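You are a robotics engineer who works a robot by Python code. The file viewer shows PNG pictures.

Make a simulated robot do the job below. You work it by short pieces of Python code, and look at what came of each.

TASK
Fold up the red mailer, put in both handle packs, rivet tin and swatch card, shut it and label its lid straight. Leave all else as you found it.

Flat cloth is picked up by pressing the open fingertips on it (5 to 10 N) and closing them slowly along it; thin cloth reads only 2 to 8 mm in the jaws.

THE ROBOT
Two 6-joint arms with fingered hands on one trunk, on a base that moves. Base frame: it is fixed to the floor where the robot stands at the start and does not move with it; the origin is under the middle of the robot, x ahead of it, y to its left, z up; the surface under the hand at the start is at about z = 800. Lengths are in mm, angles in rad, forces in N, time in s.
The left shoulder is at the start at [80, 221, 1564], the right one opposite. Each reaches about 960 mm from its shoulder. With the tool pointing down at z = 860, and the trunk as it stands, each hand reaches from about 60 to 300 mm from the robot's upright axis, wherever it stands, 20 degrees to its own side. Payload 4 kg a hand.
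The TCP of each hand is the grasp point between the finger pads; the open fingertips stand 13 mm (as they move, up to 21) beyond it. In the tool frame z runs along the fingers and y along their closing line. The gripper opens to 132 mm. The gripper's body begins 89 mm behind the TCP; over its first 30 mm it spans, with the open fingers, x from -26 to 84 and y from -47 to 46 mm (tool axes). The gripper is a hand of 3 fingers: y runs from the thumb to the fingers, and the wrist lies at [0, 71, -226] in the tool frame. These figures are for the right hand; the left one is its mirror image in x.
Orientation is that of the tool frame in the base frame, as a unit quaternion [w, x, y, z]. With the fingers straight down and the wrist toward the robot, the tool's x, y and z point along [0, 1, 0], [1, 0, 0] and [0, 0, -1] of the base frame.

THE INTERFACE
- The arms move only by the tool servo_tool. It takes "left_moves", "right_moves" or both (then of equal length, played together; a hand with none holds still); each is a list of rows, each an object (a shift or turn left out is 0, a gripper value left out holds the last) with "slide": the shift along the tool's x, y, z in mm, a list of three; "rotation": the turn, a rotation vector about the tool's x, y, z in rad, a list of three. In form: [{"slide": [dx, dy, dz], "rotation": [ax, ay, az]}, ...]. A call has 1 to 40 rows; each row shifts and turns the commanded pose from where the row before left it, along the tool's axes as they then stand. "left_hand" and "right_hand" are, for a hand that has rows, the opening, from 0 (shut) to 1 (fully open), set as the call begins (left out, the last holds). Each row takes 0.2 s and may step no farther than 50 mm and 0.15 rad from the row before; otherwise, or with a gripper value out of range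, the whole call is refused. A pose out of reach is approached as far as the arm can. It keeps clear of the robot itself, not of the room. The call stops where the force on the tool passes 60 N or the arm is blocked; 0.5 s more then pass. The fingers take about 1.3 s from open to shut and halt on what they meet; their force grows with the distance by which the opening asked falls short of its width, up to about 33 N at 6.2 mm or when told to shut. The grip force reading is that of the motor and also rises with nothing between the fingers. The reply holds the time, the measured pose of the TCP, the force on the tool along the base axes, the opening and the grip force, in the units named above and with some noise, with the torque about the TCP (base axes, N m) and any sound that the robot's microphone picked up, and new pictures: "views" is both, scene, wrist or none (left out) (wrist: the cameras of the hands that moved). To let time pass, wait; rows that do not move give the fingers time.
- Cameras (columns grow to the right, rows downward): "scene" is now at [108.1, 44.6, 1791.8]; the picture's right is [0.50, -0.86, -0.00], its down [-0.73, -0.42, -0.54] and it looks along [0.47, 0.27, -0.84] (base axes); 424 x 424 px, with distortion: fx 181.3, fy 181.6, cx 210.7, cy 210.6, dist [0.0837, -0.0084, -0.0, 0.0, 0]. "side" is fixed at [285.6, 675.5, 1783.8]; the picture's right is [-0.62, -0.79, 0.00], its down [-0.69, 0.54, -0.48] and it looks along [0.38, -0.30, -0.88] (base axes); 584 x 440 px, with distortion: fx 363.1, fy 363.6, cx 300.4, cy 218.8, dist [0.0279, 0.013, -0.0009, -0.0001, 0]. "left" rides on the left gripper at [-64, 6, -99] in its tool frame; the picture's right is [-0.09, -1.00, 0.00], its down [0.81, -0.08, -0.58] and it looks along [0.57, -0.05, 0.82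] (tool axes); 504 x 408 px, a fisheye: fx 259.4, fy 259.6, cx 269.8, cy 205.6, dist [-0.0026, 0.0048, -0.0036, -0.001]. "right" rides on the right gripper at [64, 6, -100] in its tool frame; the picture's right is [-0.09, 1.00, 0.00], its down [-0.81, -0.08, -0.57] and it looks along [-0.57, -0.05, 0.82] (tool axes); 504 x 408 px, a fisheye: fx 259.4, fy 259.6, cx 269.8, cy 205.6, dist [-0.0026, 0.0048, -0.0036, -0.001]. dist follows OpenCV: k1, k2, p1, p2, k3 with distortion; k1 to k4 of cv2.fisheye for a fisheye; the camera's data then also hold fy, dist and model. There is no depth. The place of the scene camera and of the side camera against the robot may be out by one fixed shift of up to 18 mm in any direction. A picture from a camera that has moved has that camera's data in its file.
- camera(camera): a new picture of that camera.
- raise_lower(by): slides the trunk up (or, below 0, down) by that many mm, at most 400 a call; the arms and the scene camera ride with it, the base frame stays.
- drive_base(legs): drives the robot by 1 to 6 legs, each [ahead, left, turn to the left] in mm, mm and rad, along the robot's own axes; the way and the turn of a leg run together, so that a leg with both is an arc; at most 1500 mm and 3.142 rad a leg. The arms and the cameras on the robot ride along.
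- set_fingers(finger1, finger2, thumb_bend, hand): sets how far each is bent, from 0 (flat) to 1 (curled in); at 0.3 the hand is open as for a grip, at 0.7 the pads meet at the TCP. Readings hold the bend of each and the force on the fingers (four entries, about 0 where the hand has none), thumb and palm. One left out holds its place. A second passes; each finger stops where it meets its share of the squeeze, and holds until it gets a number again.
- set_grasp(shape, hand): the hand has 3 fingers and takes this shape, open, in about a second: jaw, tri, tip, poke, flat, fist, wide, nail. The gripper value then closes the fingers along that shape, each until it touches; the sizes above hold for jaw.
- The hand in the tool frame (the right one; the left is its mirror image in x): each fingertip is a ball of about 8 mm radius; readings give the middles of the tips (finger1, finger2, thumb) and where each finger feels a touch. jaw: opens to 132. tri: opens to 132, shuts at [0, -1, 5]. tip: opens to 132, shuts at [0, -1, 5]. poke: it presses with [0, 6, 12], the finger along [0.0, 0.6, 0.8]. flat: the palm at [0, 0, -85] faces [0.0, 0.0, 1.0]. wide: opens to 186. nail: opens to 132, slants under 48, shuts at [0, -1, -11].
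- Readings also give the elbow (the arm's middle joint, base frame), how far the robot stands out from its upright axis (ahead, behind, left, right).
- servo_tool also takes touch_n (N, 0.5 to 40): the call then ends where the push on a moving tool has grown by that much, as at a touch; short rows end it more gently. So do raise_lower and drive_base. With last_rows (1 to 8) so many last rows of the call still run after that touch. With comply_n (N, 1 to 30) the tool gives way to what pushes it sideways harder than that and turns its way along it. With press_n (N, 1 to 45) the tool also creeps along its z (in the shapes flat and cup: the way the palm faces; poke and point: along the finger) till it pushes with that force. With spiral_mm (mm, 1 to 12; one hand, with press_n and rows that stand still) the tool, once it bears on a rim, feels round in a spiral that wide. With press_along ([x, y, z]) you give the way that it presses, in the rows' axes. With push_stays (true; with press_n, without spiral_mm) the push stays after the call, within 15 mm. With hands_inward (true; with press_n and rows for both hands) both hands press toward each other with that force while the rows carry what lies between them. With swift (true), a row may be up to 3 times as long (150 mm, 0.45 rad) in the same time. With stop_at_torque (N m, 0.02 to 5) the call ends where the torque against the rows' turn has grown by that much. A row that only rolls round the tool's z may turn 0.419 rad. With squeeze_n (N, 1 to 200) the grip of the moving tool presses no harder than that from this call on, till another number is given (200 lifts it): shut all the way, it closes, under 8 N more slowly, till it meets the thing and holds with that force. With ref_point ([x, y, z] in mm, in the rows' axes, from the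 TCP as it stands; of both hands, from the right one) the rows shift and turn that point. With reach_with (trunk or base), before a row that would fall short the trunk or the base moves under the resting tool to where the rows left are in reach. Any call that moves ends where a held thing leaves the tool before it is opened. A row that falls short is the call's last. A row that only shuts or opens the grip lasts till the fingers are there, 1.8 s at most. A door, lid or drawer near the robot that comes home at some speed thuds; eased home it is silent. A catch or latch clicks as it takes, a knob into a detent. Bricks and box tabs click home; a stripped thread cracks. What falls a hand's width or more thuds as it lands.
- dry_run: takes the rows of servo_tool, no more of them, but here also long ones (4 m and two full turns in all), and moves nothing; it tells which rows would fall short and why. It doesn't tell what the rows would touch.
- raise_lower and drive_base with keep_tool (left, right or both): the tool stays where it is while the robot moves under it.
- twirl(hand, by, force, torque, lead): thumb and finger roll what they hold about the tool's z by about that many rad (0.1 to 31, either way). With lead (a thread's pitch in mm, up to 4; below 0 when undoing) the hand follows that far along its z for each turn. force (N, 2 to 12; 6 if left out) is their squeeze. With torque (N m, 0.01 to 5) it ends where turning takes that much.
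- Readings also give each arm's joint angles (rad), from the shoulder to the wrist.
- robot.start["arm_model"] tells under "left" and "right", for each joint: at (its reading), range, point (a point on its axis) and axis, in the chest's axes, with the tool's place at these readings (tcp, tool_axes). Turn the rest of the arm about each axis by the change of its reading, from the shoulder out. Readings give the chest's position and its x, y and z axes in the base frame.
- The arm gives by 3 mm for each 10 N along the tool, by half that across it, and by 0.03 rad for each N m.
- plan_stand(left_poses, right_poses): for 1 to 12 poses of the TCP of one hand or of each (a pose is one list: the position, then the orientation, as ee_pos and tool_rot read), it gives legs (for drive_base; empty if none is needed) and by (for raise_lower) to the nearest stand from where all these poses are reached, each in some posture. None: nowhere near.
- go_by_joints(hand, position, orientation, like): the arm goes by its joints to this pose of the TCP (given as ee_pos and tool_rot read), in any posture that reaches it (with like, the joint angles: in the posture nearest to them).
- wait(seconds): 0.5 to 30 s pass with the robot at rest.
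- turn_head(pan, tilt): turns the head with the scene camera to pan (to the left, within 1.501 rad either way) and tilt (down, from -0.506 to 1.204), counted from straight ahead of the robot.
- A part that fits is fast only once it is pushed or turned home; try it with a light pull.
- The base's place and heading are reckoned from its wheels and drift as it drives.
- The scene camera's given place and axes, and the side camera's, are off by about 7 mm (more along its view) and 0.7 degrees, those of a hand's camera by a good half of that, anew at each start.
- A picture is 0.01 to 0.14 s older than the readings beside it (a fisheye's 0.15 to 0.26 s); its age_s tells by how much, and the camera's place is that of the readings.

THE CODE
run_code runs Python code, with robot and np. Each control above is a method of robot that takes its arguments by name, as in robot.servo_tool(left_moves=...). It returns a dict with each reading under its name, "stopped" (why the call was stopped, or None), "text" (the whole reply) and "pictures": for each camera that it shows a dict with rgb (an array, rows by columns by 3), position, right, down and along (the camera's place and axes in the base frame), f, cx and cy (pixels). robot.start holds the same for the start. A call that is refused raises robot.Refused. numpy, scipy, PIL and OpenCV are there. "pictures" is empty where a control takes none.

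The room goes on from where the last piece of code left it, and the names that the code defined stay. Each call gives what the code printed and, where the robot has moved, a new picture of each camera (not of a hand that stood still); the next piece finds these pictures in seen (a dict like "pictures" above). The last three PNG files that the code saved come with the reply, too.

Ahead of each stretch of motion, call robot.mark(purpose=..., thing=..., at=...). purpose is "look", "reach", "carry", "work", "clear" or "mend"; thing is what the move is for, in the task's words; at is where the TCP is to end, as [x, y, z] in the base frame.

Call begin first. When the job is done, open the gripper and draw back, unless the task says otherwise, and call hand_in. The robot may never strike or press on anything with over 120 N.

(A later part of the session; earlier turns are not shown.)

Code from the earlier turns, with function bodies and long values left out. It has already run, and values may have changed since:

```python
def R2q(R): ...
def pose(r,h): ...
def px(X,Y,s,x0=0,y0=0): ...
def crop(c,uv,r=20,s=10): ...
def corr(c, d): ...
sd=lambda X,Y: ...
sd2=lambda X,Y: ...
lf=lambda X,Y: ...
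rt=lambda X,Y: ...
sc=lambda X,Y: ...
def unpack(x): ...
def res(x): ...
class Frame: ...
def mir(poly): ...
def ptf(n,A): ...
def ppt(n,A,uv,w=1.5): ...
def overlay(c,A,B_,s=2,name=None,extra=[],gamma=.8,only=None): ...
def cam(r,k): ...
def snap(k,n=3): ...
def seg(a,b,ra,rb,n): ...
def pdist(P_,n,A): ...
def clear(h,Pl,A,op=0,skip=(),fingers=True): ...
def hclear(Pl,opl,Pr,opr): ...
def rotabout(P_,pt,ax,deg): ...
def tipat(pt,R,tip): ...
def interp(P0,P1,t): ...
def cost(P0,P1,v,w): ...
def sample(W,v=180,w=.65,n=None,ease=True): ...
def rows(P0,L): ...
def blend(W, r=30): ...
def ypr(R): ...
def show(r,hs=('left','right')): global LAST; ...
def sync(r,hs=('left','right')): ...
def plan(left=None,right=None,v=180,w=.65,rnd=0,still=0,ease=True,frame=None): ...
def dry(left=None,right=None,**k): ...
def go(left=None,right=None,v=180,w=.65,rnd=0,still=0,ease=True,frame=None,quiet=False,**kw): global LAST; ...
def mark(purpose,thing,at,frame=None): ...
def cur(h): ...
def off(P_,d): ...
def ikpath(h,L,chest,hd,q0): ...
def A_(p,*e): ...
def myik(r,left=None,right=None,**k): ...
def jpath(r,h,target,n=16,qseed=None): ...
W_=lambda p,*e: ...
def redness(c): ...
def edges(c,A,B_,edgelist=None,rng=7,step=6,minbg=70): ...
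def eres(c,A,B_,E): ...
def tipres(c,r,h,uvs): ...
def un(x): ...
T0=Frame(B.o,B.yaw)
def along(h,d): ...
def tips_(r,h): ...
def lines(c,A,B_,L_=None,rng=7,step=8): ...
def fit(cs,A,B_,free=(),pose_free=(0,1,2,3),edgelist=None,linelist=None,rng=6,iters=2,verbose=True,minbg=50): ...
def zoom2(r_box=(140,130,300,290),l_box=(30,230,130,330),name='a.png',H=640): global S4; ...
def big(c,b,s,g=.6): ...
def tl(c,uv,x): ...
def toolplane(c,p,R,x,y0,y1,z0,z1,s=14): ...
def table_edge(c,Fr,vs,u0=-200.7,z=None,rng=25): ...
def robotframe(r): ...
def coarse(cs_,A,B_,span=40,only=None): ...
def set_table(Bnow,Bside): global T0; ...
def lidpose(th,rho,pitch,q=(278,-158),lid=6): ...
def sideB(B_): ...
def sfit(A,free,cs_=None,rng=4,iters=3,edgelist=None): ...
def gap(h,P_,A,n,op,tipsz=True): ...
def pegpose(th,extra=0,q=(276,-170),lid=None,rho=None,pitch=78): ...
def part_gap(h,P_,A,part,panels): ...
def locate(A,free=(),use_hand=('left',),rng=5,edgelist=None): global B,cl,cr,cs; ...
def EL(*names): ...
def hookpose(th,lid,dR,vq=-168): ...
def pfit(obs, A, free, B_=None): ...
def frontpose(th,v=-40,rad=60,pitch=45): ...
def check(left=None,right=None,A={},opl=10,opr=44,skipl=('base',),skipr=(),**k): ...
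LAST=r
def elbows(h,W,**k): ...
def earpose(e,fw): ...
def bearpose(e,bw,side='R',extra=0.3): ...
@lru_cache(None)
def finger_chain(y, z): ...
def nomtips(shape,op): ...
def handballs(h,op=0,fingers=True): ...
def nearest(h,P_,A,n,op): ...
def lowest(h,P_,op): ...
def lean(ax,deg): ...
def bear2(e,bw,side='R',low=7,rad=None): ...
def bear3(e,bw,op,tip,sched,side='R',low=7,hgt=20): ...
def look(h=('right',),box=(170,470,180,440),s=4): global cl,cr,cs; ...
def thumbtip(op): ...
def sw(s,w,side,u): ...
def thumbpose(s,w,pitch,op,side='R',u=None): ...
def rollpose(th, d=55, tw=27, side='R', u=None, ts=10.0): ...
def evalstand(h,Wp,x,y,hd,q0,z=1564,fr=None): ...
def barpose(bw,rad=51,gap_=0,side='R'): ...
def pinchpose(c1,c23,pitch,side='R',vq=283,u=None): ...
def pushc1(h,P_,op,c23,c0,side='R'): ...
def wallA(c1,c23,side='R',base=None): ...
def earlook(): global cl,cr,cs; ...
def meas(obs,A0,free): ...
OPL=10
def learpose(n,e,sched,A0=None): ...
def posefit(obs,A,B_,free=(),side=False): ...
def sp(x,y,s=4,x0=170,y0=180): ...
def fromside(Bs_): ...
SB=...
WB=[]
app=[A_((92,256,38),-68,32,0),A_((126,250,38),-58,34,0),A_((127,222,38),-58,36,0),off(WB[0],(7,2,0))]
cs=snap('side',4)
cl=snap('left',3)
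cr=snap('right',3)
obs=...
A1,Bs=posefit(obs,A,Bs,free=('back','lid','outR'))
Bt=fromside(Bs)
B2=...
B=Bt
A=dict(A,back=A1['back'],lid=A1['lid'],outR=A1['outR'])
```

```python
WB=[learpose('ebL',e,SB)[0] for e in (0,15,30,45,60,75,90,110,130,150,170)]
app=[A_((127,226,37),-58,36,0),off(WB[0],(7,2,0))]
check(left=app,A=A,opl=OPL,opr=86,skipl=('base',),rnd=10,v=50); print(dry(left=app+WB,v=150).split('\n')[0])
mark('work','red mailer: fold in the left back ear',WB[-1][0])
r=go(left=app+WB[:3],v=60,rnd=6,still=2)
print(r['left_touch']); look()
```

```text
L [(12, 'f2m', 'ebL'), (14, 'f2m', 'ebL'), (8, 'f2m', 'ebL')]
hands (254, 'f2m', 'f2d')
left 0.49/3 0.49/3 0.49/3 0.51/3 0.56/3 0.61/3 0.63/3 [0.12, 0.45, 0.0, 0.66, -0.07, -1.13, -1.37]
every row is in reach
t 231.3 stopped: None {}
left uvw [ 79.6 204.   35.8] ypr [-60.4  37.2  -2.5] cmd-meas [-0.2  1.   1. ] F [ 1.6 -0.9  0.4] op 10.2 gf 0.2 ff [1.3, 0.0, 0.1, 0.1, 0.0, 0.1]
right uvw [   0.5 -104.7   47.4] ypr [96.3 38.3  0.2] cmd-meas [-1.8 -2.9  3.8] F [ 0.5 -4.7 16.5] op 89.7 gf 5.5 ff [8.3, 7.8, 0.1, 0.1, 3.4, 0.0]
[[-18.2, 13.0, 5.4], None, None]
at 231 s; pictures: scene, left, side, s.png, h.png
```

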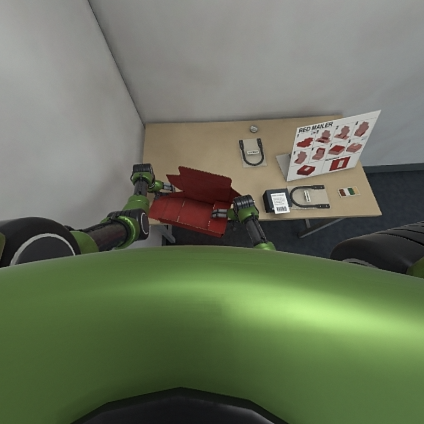

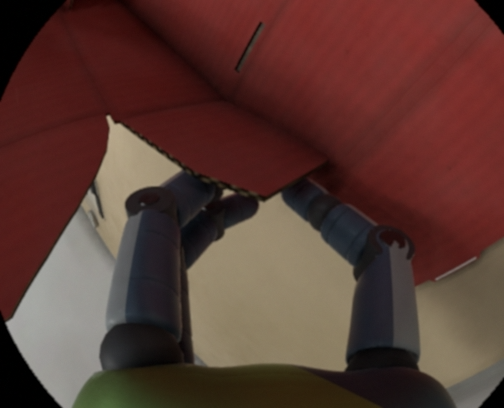

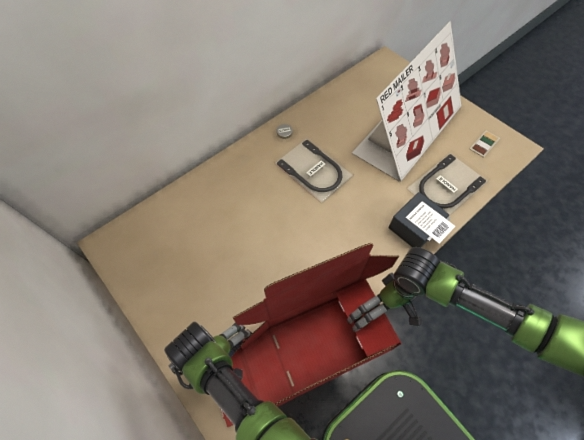

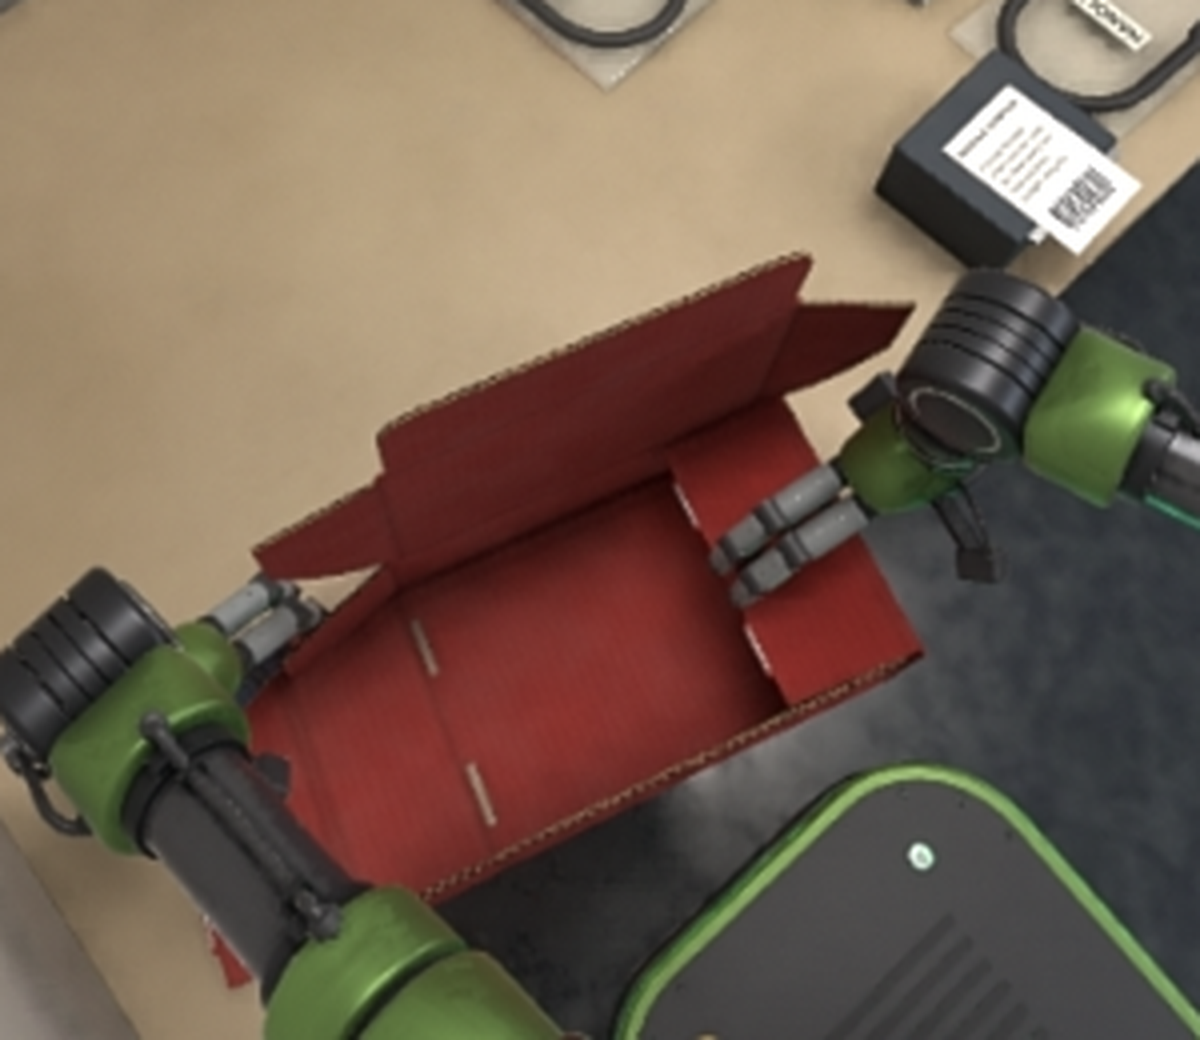

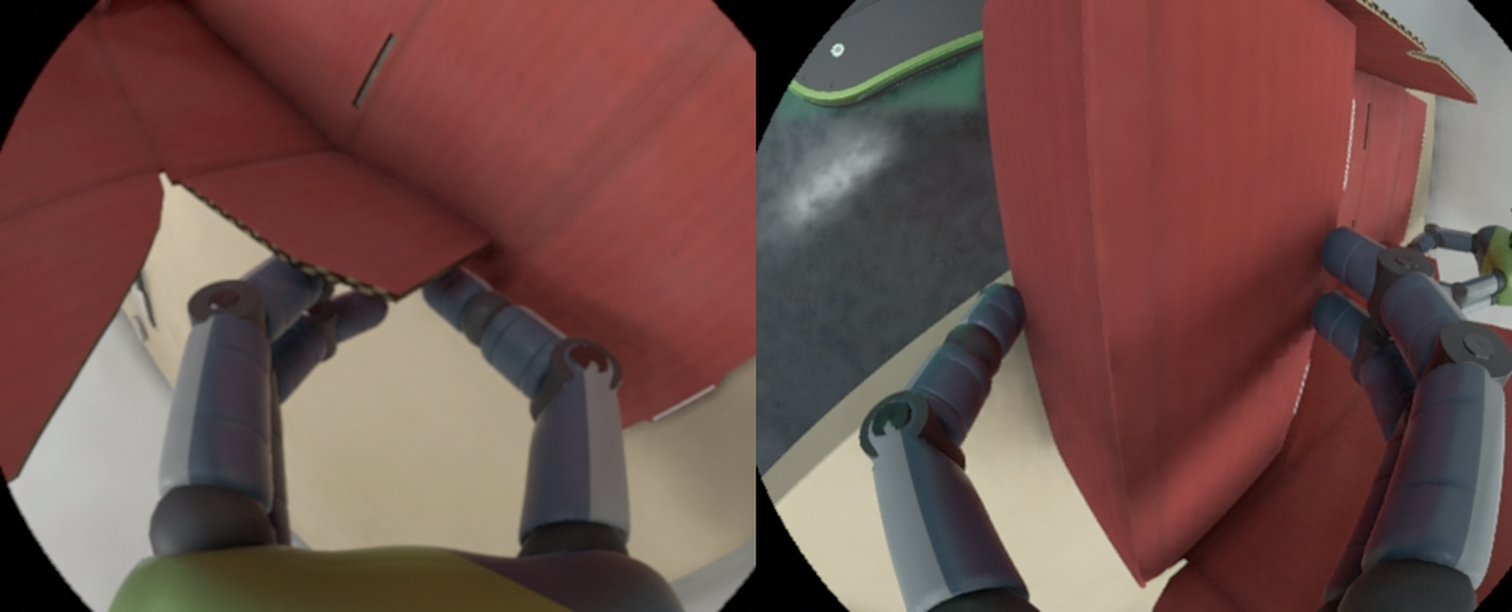

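```python
A=dict(A,back=88,lid=3)
WB=[learpose('ebL',e,SB)[0] for e in (45,60,75,90,110,130,150,171)]
r=go(left=WB,v=80,still=2)
print(r['left_touch']); look()
```

```text
t 234.6 stopped: None {}
left uvw [56.3 74.7 41.6] ypr [-53.2  39.8   5.4] cmd-meas [ 0.   0.9 -1.2] F [-3.6  0.7  1.8] op 9.8 gf 0.1 ff [0.0, 2.8, 0.0, 0.1, 0.0, 0.0]
right uvw [   0.4 -104.8   47.3] ypr [96.4 38.4 -0.1] cmd-meas [-1.7 -2.8  3.9] F [ 0.5 -4.4 17.3] op 89.7 gf 5.1 ff [8.1, 7.5, 0.0, 0.0, 2.9, 0.1]
[None, [16.5, 17.8, 10.0], None]
at 235 s; pictures: scene, left, side, s.png, h.png
```

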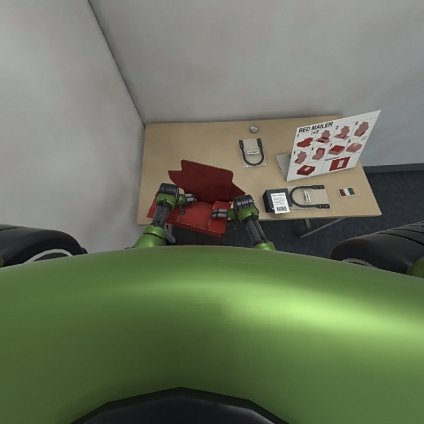

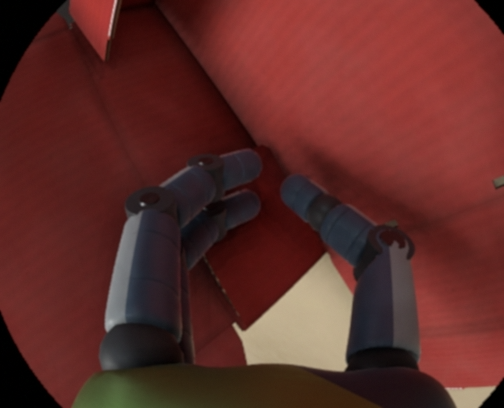

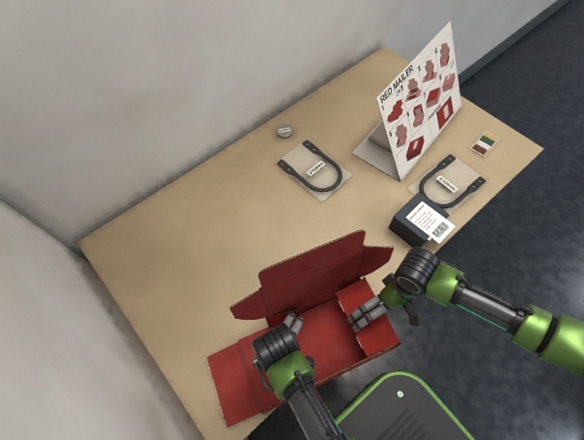

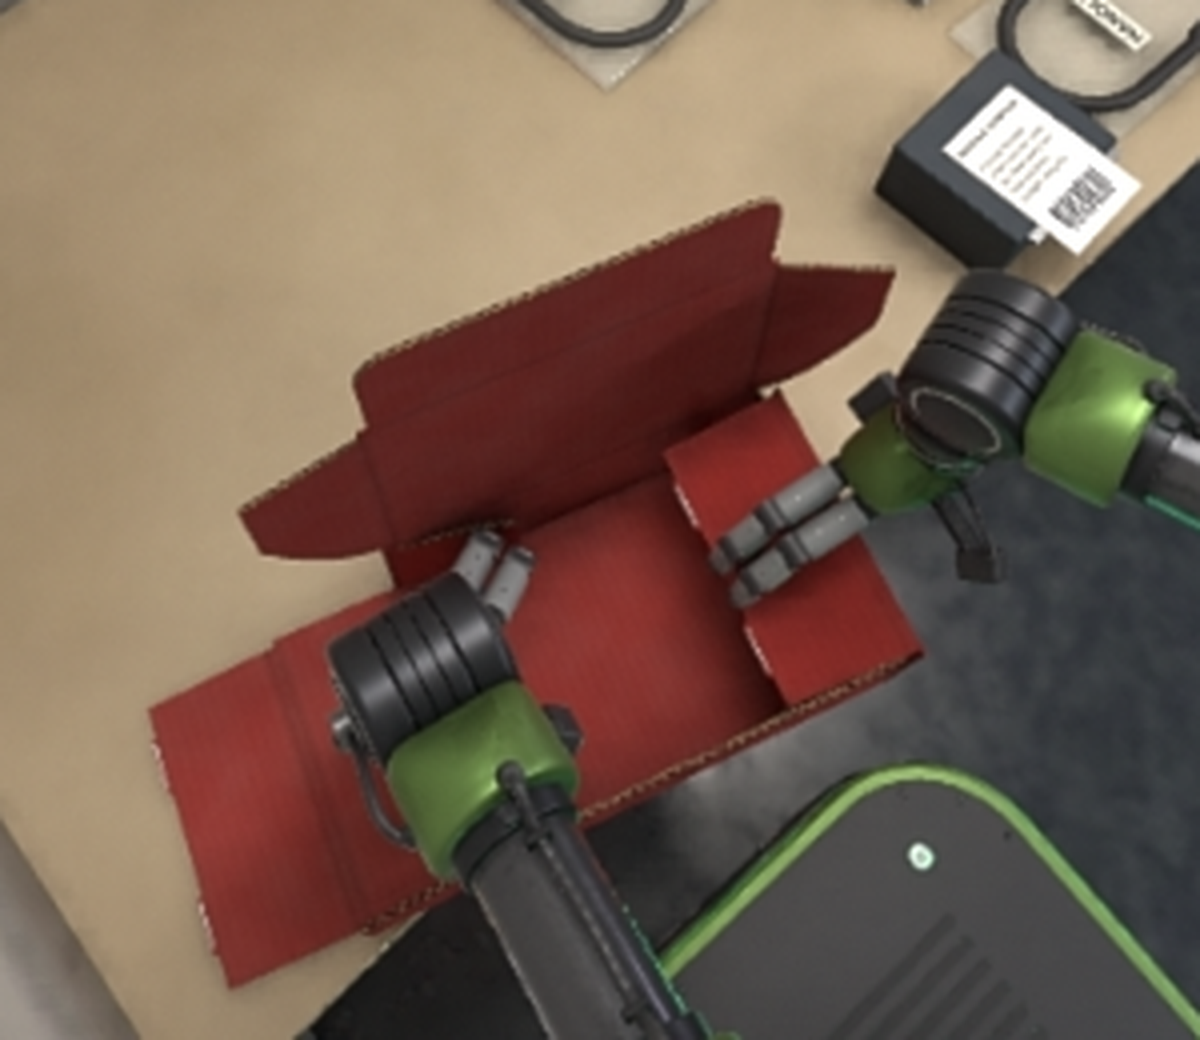

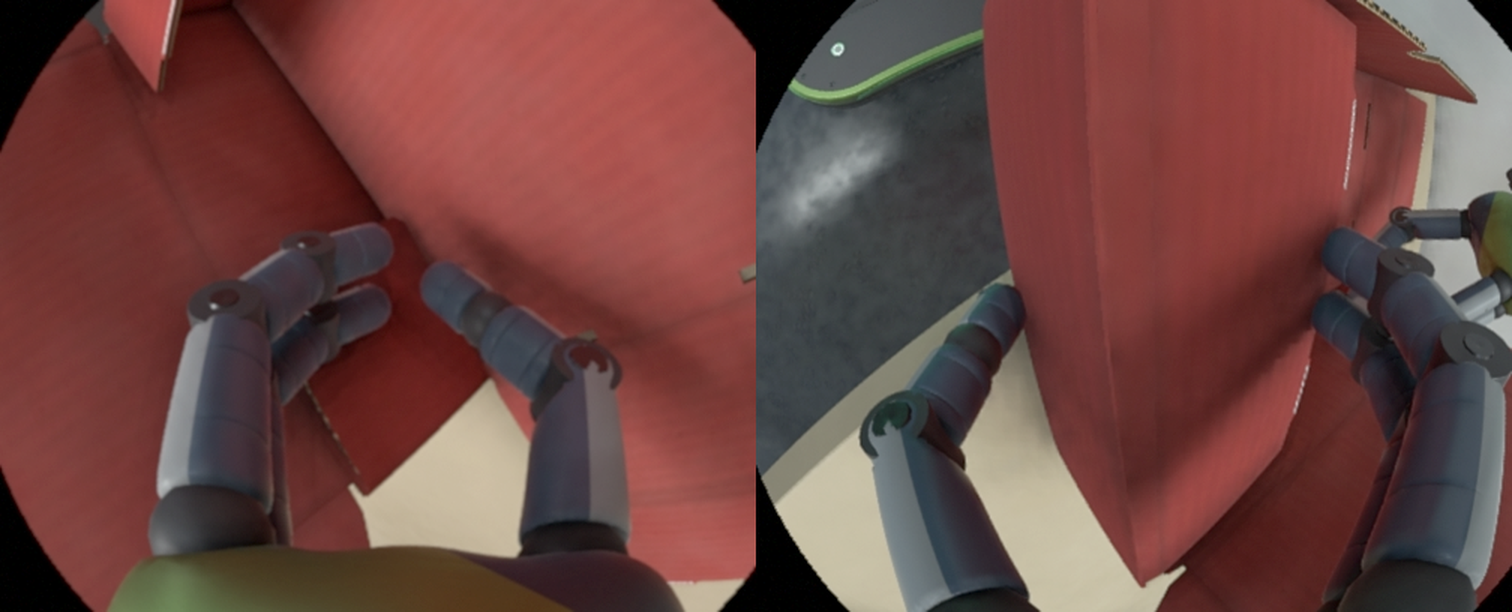

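```python
A=dict(A,back=84,ebL=85,front=92)
SF=([0,45,90,130,170],[66,76,92,108,122],[-4,0,0,2,4],[32,34,36,34,32],[66,66,64,62,60],[40,40,40,40,40])
WF=[]
for e in (0,15,30,45,60,75,90,110,130,150,169):
    P_,Ae=learpose('efL',e,SF); WF.append(P_)
    print(e,P_[0].round(0),ypr(P_[1]).round(0),nearest('left',P_,Ae,'efL',OPL)[1:],clear('left',P_,Ae,OPL,skip=('efL','base','outL','strL','inL')))
app=[A_((30,100,62),-58,37,3),A_((-5,150,108),-62,34,0),A_((-75,190,112),-64,32,0),A_((-126,203,96),-66,32,3),off(WF[0],(-10,3,4))]
check(left=app,A=A,opl=OPL,opr=86,skipl=('base',),rnd=20,v=120)
print([round(T0.l(B.w(p[0]+p[1]@np.array([0,71,-226])))[1]) for p in app+WF[:8]]); myik(LAST,left=app+WF,v=150); print(dry(left=app+WF,v=150).split('\n')[0])
```

```text
0 [-113.  197.   46.] [-68.  34.   4.] ('f1m', array([-157.,  188.,   -9.])) [(23, 'wrist', 'wallL'), (48, 'f2m', 'front')]
15 [-97. 202.  46.] [-71.  34.   3.] ('f1m', array([-157.,  191.,   -9.])) [(23, 'wrist', 'wallL'), (46, 'f2m', 'front')]
30 [-79. 202.  45.] [-74.  34.   2.] ('f1m', array([-157.,  195.,   -9.])) [(28, 'wrist', 'wallL'), (44, 'f2m', 'front')]
45 [-61. 197.  45.] [-76.  34.   0.] ('f1m', array([-157.,  198.,   -9.])) [(37, 'wrist', 'wallL'), (43, 'f2m', 'front')]
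60 [-45. 186.  44.] [-81.  35.   0.] ('f1m', array([-157.,  200.,   -9.])) [(42, 'f2m', 'front'), (46, 'f1m', 'ebL')]
75 [-32. 171.  44.] [-87.  35.   0.] ('f1m', array([-157.,  202.,   -9.])) [(27, 'f1m', 'ebL'), (41, 'f2m', 'front')]
90 [-25. 154.  43.] [-92.  36.   0.] ('f1m', array([-157.,  204.,   -9.])) [(14, 'f1d', 'ebL'), (41, 'f2m', 'front')]
110 [-21. 133.  43.] [-99.  35.  -1.] ('f2m', array([-156.,  182.,   -9.])) [(19, 'thd', 'ebL'), (42, 'f2m', 'front')]
130 [-23. 112.  43.] [-107.   35.   -2.] ('f2m', array([-156.,  184.,   -9.])) [(13, 'thm', 'ebL'), (36, 'cam', 'dL')]
150 [-33.  92.  44.] [-113.   34.   -3.] ('f2m', array([-156.,  188.,   -9.])) [(9, 'thp', 'ebL'), (27, 'f2m', 'front')]
169 [-49.  77.  44.] [-119.   34.   -4.] ('f2m', array([-156.,  191.,   -9.])) [(11, 'f2m', 'front'), (15, 'thp', 'ebL')]
L [(-6, 'thm', 'ebL'), (-3, 'thd', 'ebL'), (31, 'f1d', 'ebL'), (30, 'thd', 'efL'), (17, 'thd', 'efL'), (15, 'f1d', 'efL'), (9, 'f1m', 'efL')]
hands (116, 'f2m', 'f2d')
left 0.75/5 0.68/5 0.62/5 0.56/5 0.51/5 0.47/5 0.46/5 0.47/5 0.48/5 0.51/5 0.56/5 0.63/5 0.71/5 0.75/5 [0.43, -0.23, 0.0, 1.58, -0.09, -1.26, -1.82]
[176, 227, 279, 307, 310, 304, 304, 299, 290, 276, 259, 241, 211]
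left 0.74/5 0.65/5 0.57/5 0.50/5 0.47/5 0.47/5 0.47/5 0.51/5 0.58/5 0.67/5 0.75/5 0.73/5 0.70/5 0.71/5 0.72/5 0.72/5 0.72/5 0.71/5 0.70/5 0.70/5 [-0.13, 0.04, 0.0, 1.28, -0.12, -1.31, -2.23]
every row is in reach
at 235 s; pictures: scene, side
```

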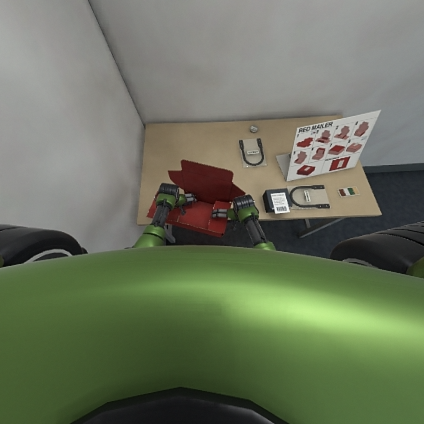

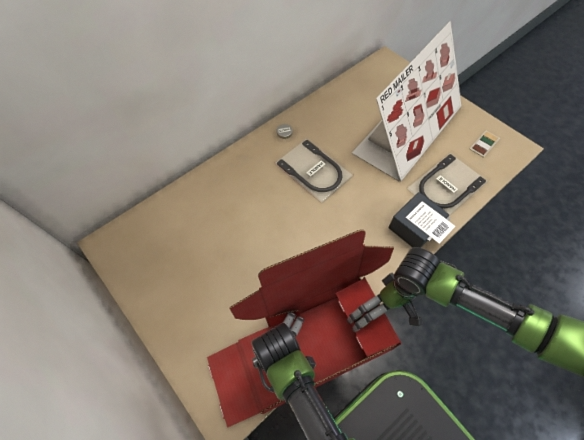

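```python
SF=([0,45,90,130,170],[66,76,92,106,116],[-4,0,0,2,4],[25,28,34,34,32],[62,64,64,62,60],[38,38,40,40,40])
WF=[learpose('efL',e,SF)[0] for e in (0,15,30,45,60,75,90,110,130,150,169)]
app=[A_((30,104,44),-62,40,4),A_((22,150,48),-66,36,0),A_((8,176,72),-66,30,0),A_((-55,186,108),-66,25,0),A_((-100,192,110),-66,24,0),A_((-130,197,92),-66,24,3),off(WF[0],(-12,3,4))]
check(left=app+WF,A=A,opl=OPL,opr=86,skipl=('base','ebL'),rnd=15,v=120)
print([round(T0.l(B.w(p[0]+p[1]@np.array([0,71,-226])))[1]) for p in app+WF[:8]]); print(dry(left=app+WF,v=150).split('\n')[0])
mark('reach','red mailer: left front ear',app[-1][0])
r=go(left=app,v=140,rnd=15,still=1)
look()
```

```text
L [(23, 'thm', 'outL'), (27, 'thd', 'outL'), (55, 'thd', 'outL'), (34, 'thd', 'efL'), (18, 'thd', 'efL'), (18, 'f1d', 'efL'), (3, 'f1m', 'efL'), (-2, 'f2m', 'efL'), (21, 'thd', 'outL'), (21, 'thd', 'outL'), (20, 'f2m', 'front')]
hands (110, 'f1m', 'f1d')
left 0.78/5 0.76/5 0.72/5 0.68/5 0.62/5 0.56/5 0.51/5 0.47/5 0.46/5 0.46/5 0.51/5 0.60/5 0.69/5 0.74/5 0.73/5 0.71/5 0.71/5 0.72/5 0.73/5 0.72/5 0.71/5 0.69/5 0.69/5 [-0.12, 0.03, 0.0, 1.3, -0.13, -1.32, -2.14]
[192, 227, 232, 241, 257, 270, 278, 272, 275, 273, 266, 259, 248, 234, 208]
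every row is in reach
t 237.9 stopped: None {}
left uvw [-128.1  195.1   50.7] ypr [-67.4  26.6   3.9] cmd-meas [ 1.3  0.8 -1.9] F [-0.1 -0.9  0. ] op 10.0 gf 0.1 ff [0.0, 0.0, 0.1, 0.0, 0.1, 0.0]
right uvw [   1.3 -104.8   47.8] ypr [96.5 38.5  0.2] cmd-meas [-2.6 -2.9  3.4] F [ 0.6 -3.9 16.9] op 89.7 gf 4.8 ff [7.9, 7.6, 0.0, 0.0, 2.9, 0.1]
at 238 s; pictures: scene, left, side, s.png, h.png
```

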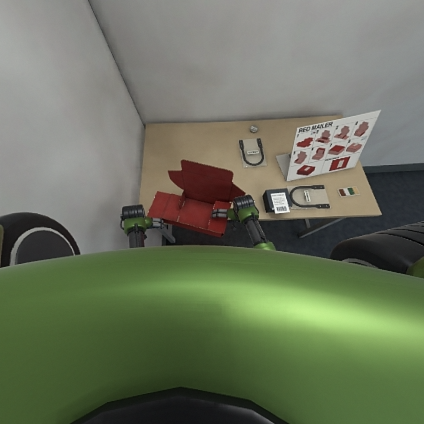

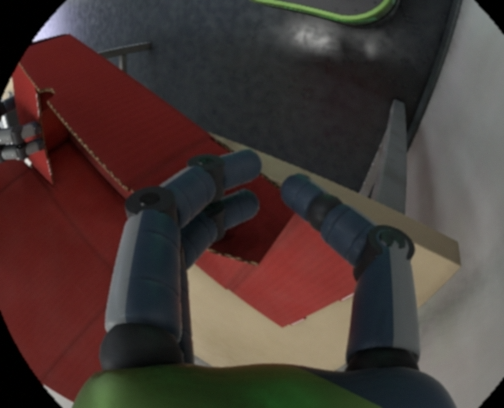

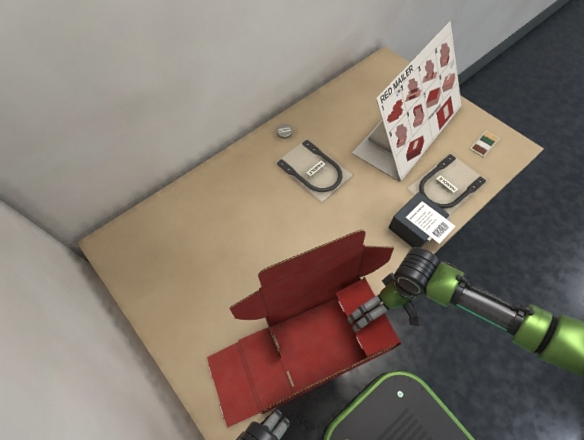

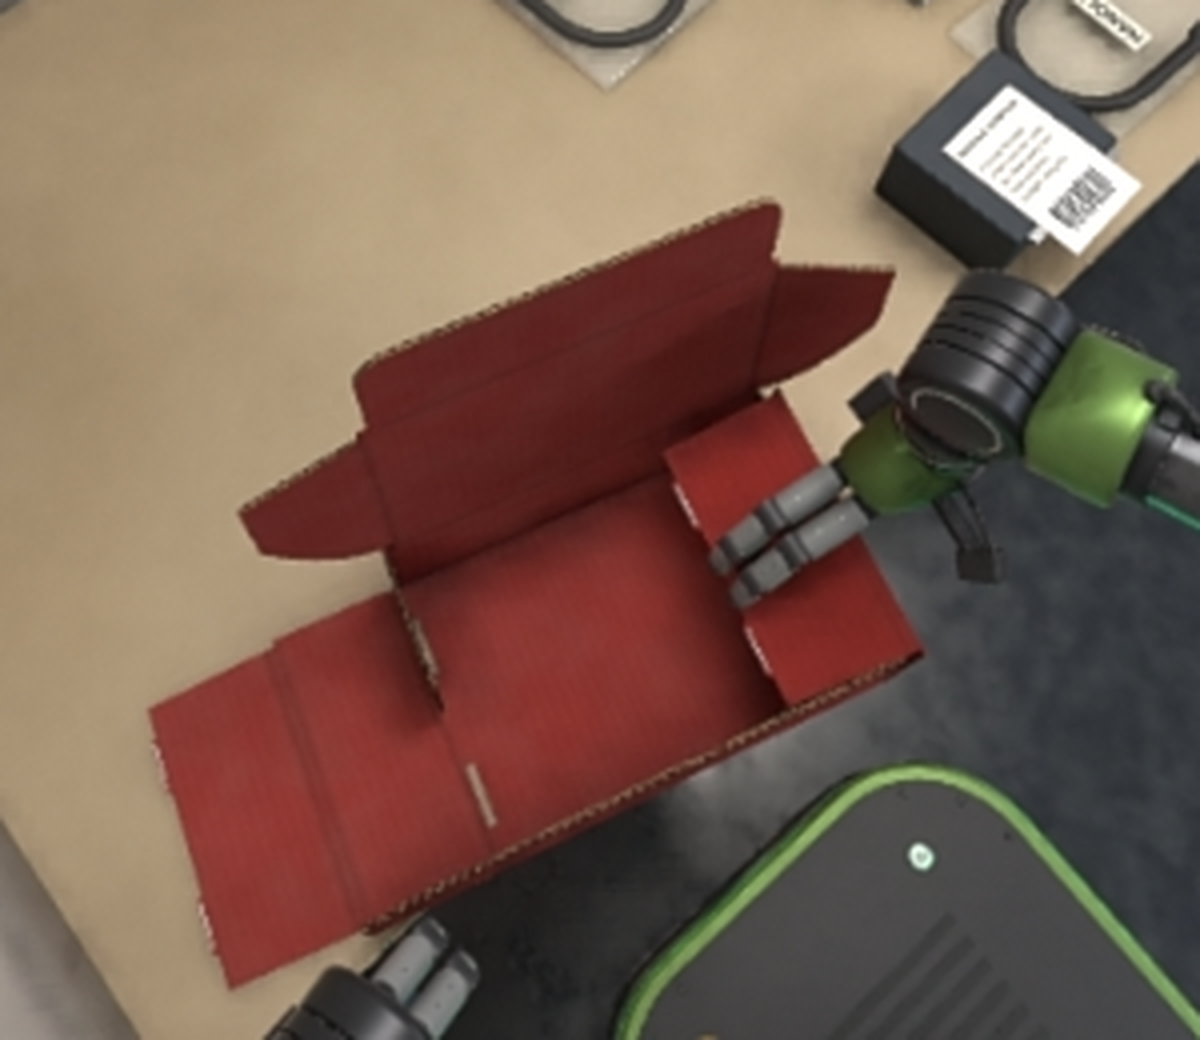

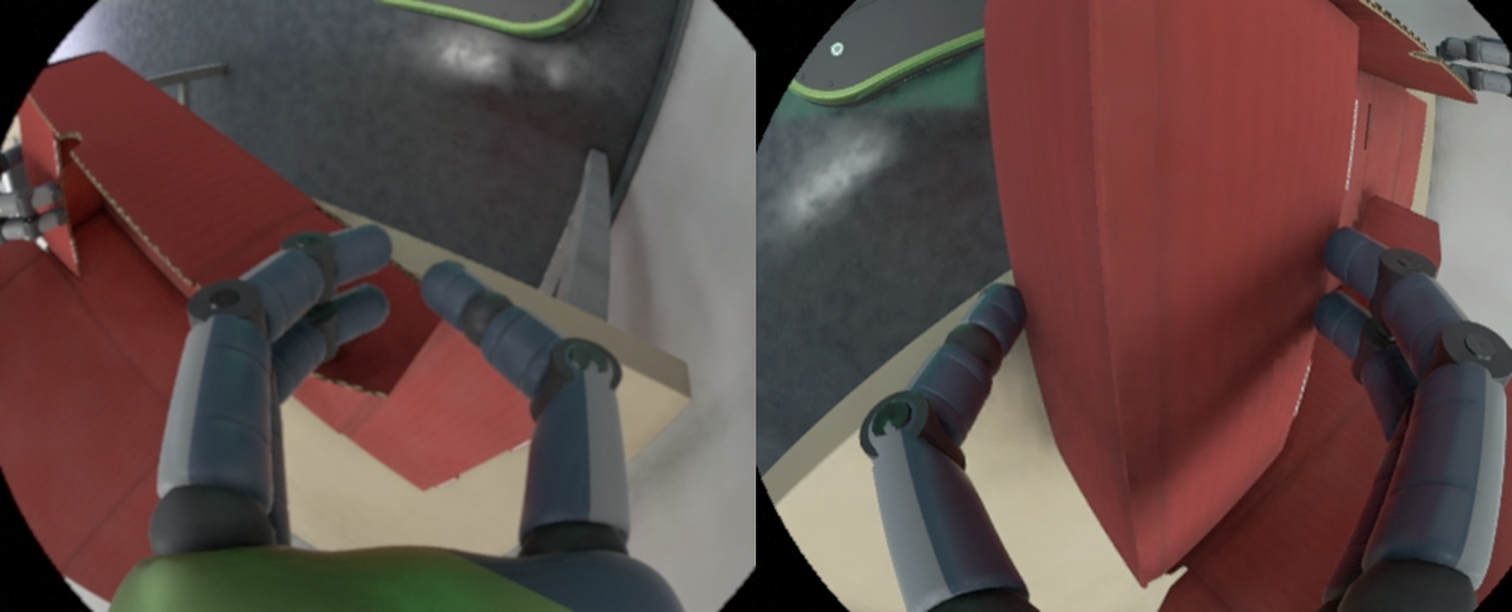

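```python
sync(LAST,['left'])
A=dict(A,front=95,ebL=90)
WF=[learpose('efL',e,SF)[0] for e in (0,15,30,45,60,75,90,110,130,150,167)]
mark('work','red mailer: fold in the left front ear',WF[-1][0])
r=go(left=WF[:8],v=70,still=1)
print(r['left_touch']); look()
```

```text
t 240.7 stopped: None {}
left uvw [-16.  131.6  38.3] ypr [-98.6  34.4  -1.1] cmd-meas [-2.6  2.1  1.2] F [0.4 1.3 0.1] op 10.4 gf 0.1 ff [0.9, 0.0, 0.0, 0.0, 0.0, 0.0]
right uvw [   1.4 -104.7   47.7] ypr [96.5 38.5  0.2] cmd-meas [-2.7 -3.   3.5] F [-1.  -4.4 17.6] op 89.7 gf 5.5 ff [8.3, 7.9, 0.0, 0.1, 2.9, 0.0]
[[-12.8, 36.2, -5.3], None, None]
at 241 s; pictures: scene, left, side, s.png, h.png
```

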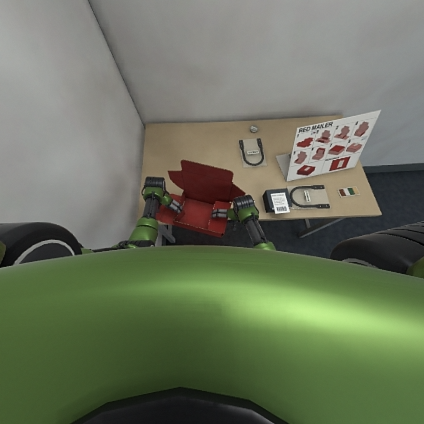

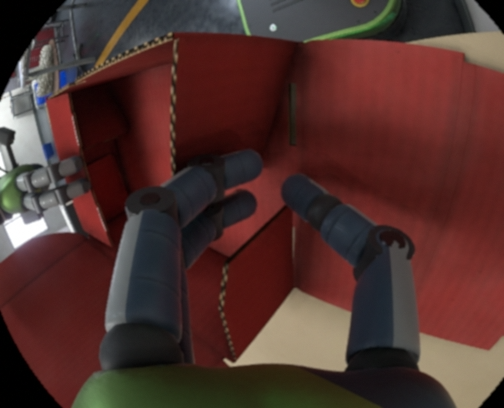

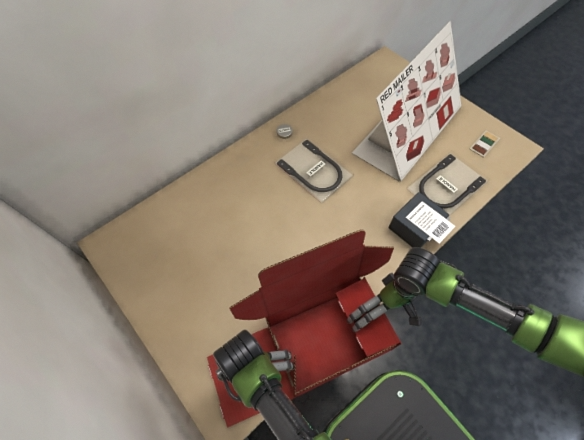

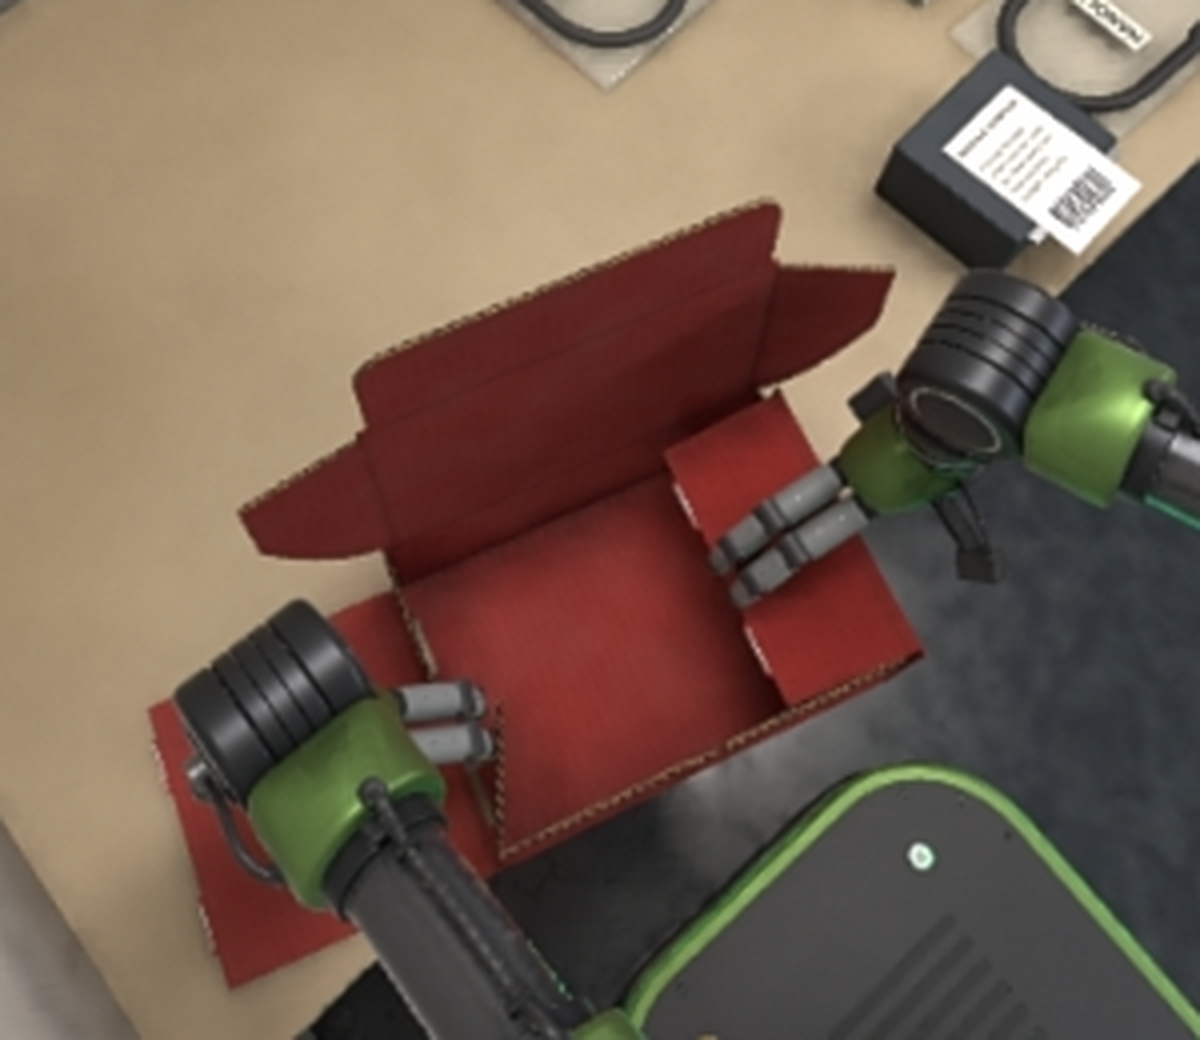

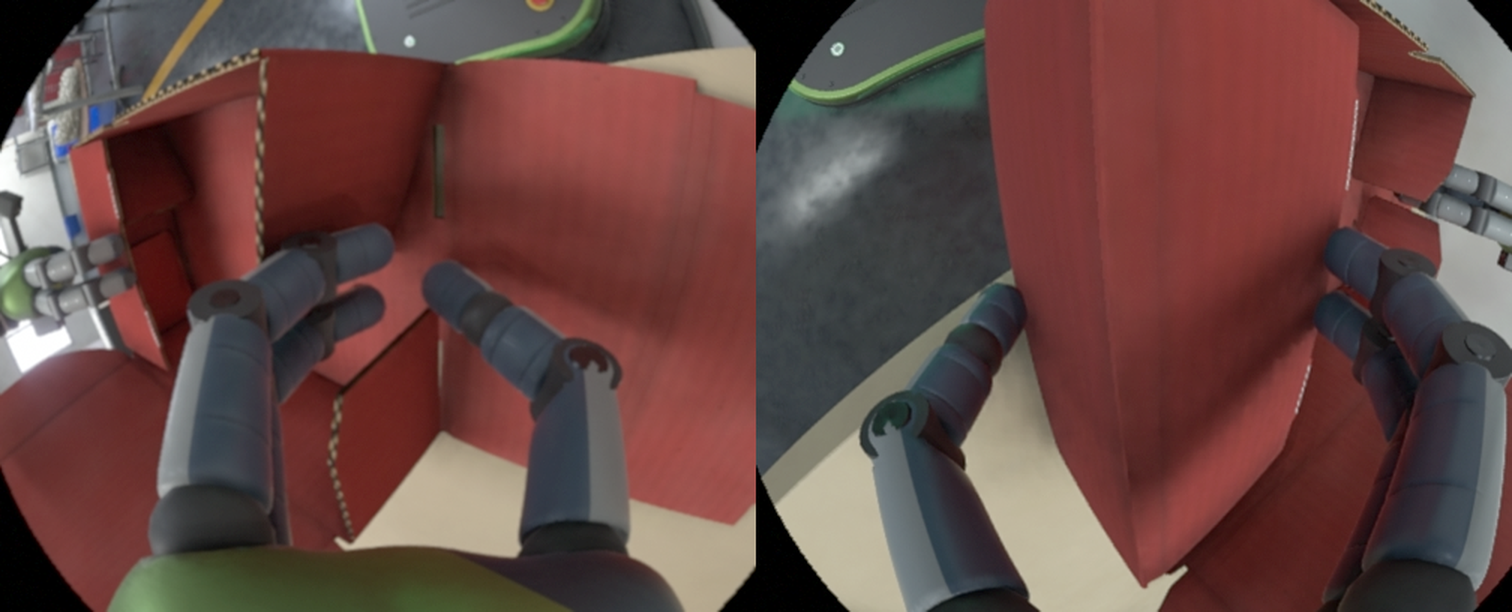

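```python
sync(LAST,['left'])
r=go(left=WF[8:],v=70,still=2)
print(r['left_touch']); look()
```

```text
t 242.4 stopped: None {}
left uvw [-45.5  80.7  42. ] ypr [-113.1   33.6   -4.1] cmd-meas [ 1.1 -1.6 -0.1] F [0.  1.  0.9] op 10.6 gf 0.0 ff [0.6, 0.1, 0.0, 0.0, 0.0, 0.0]
right uvw [   1.4 -104.7   47.7] ypr [96.5 38.5  0.2] cmd-meas [-2.7 -3.   3.5] F [-0.5 -3.6 17.8] op 89.7 gf 5.2 ff [8.4, 7.9, 0.1, 0.0, 2.8, 0.0]
[[-18.1, 34.4, -6.2], None, None]
at 242 s; pictures: scene, left, side, s.png, h.png
```

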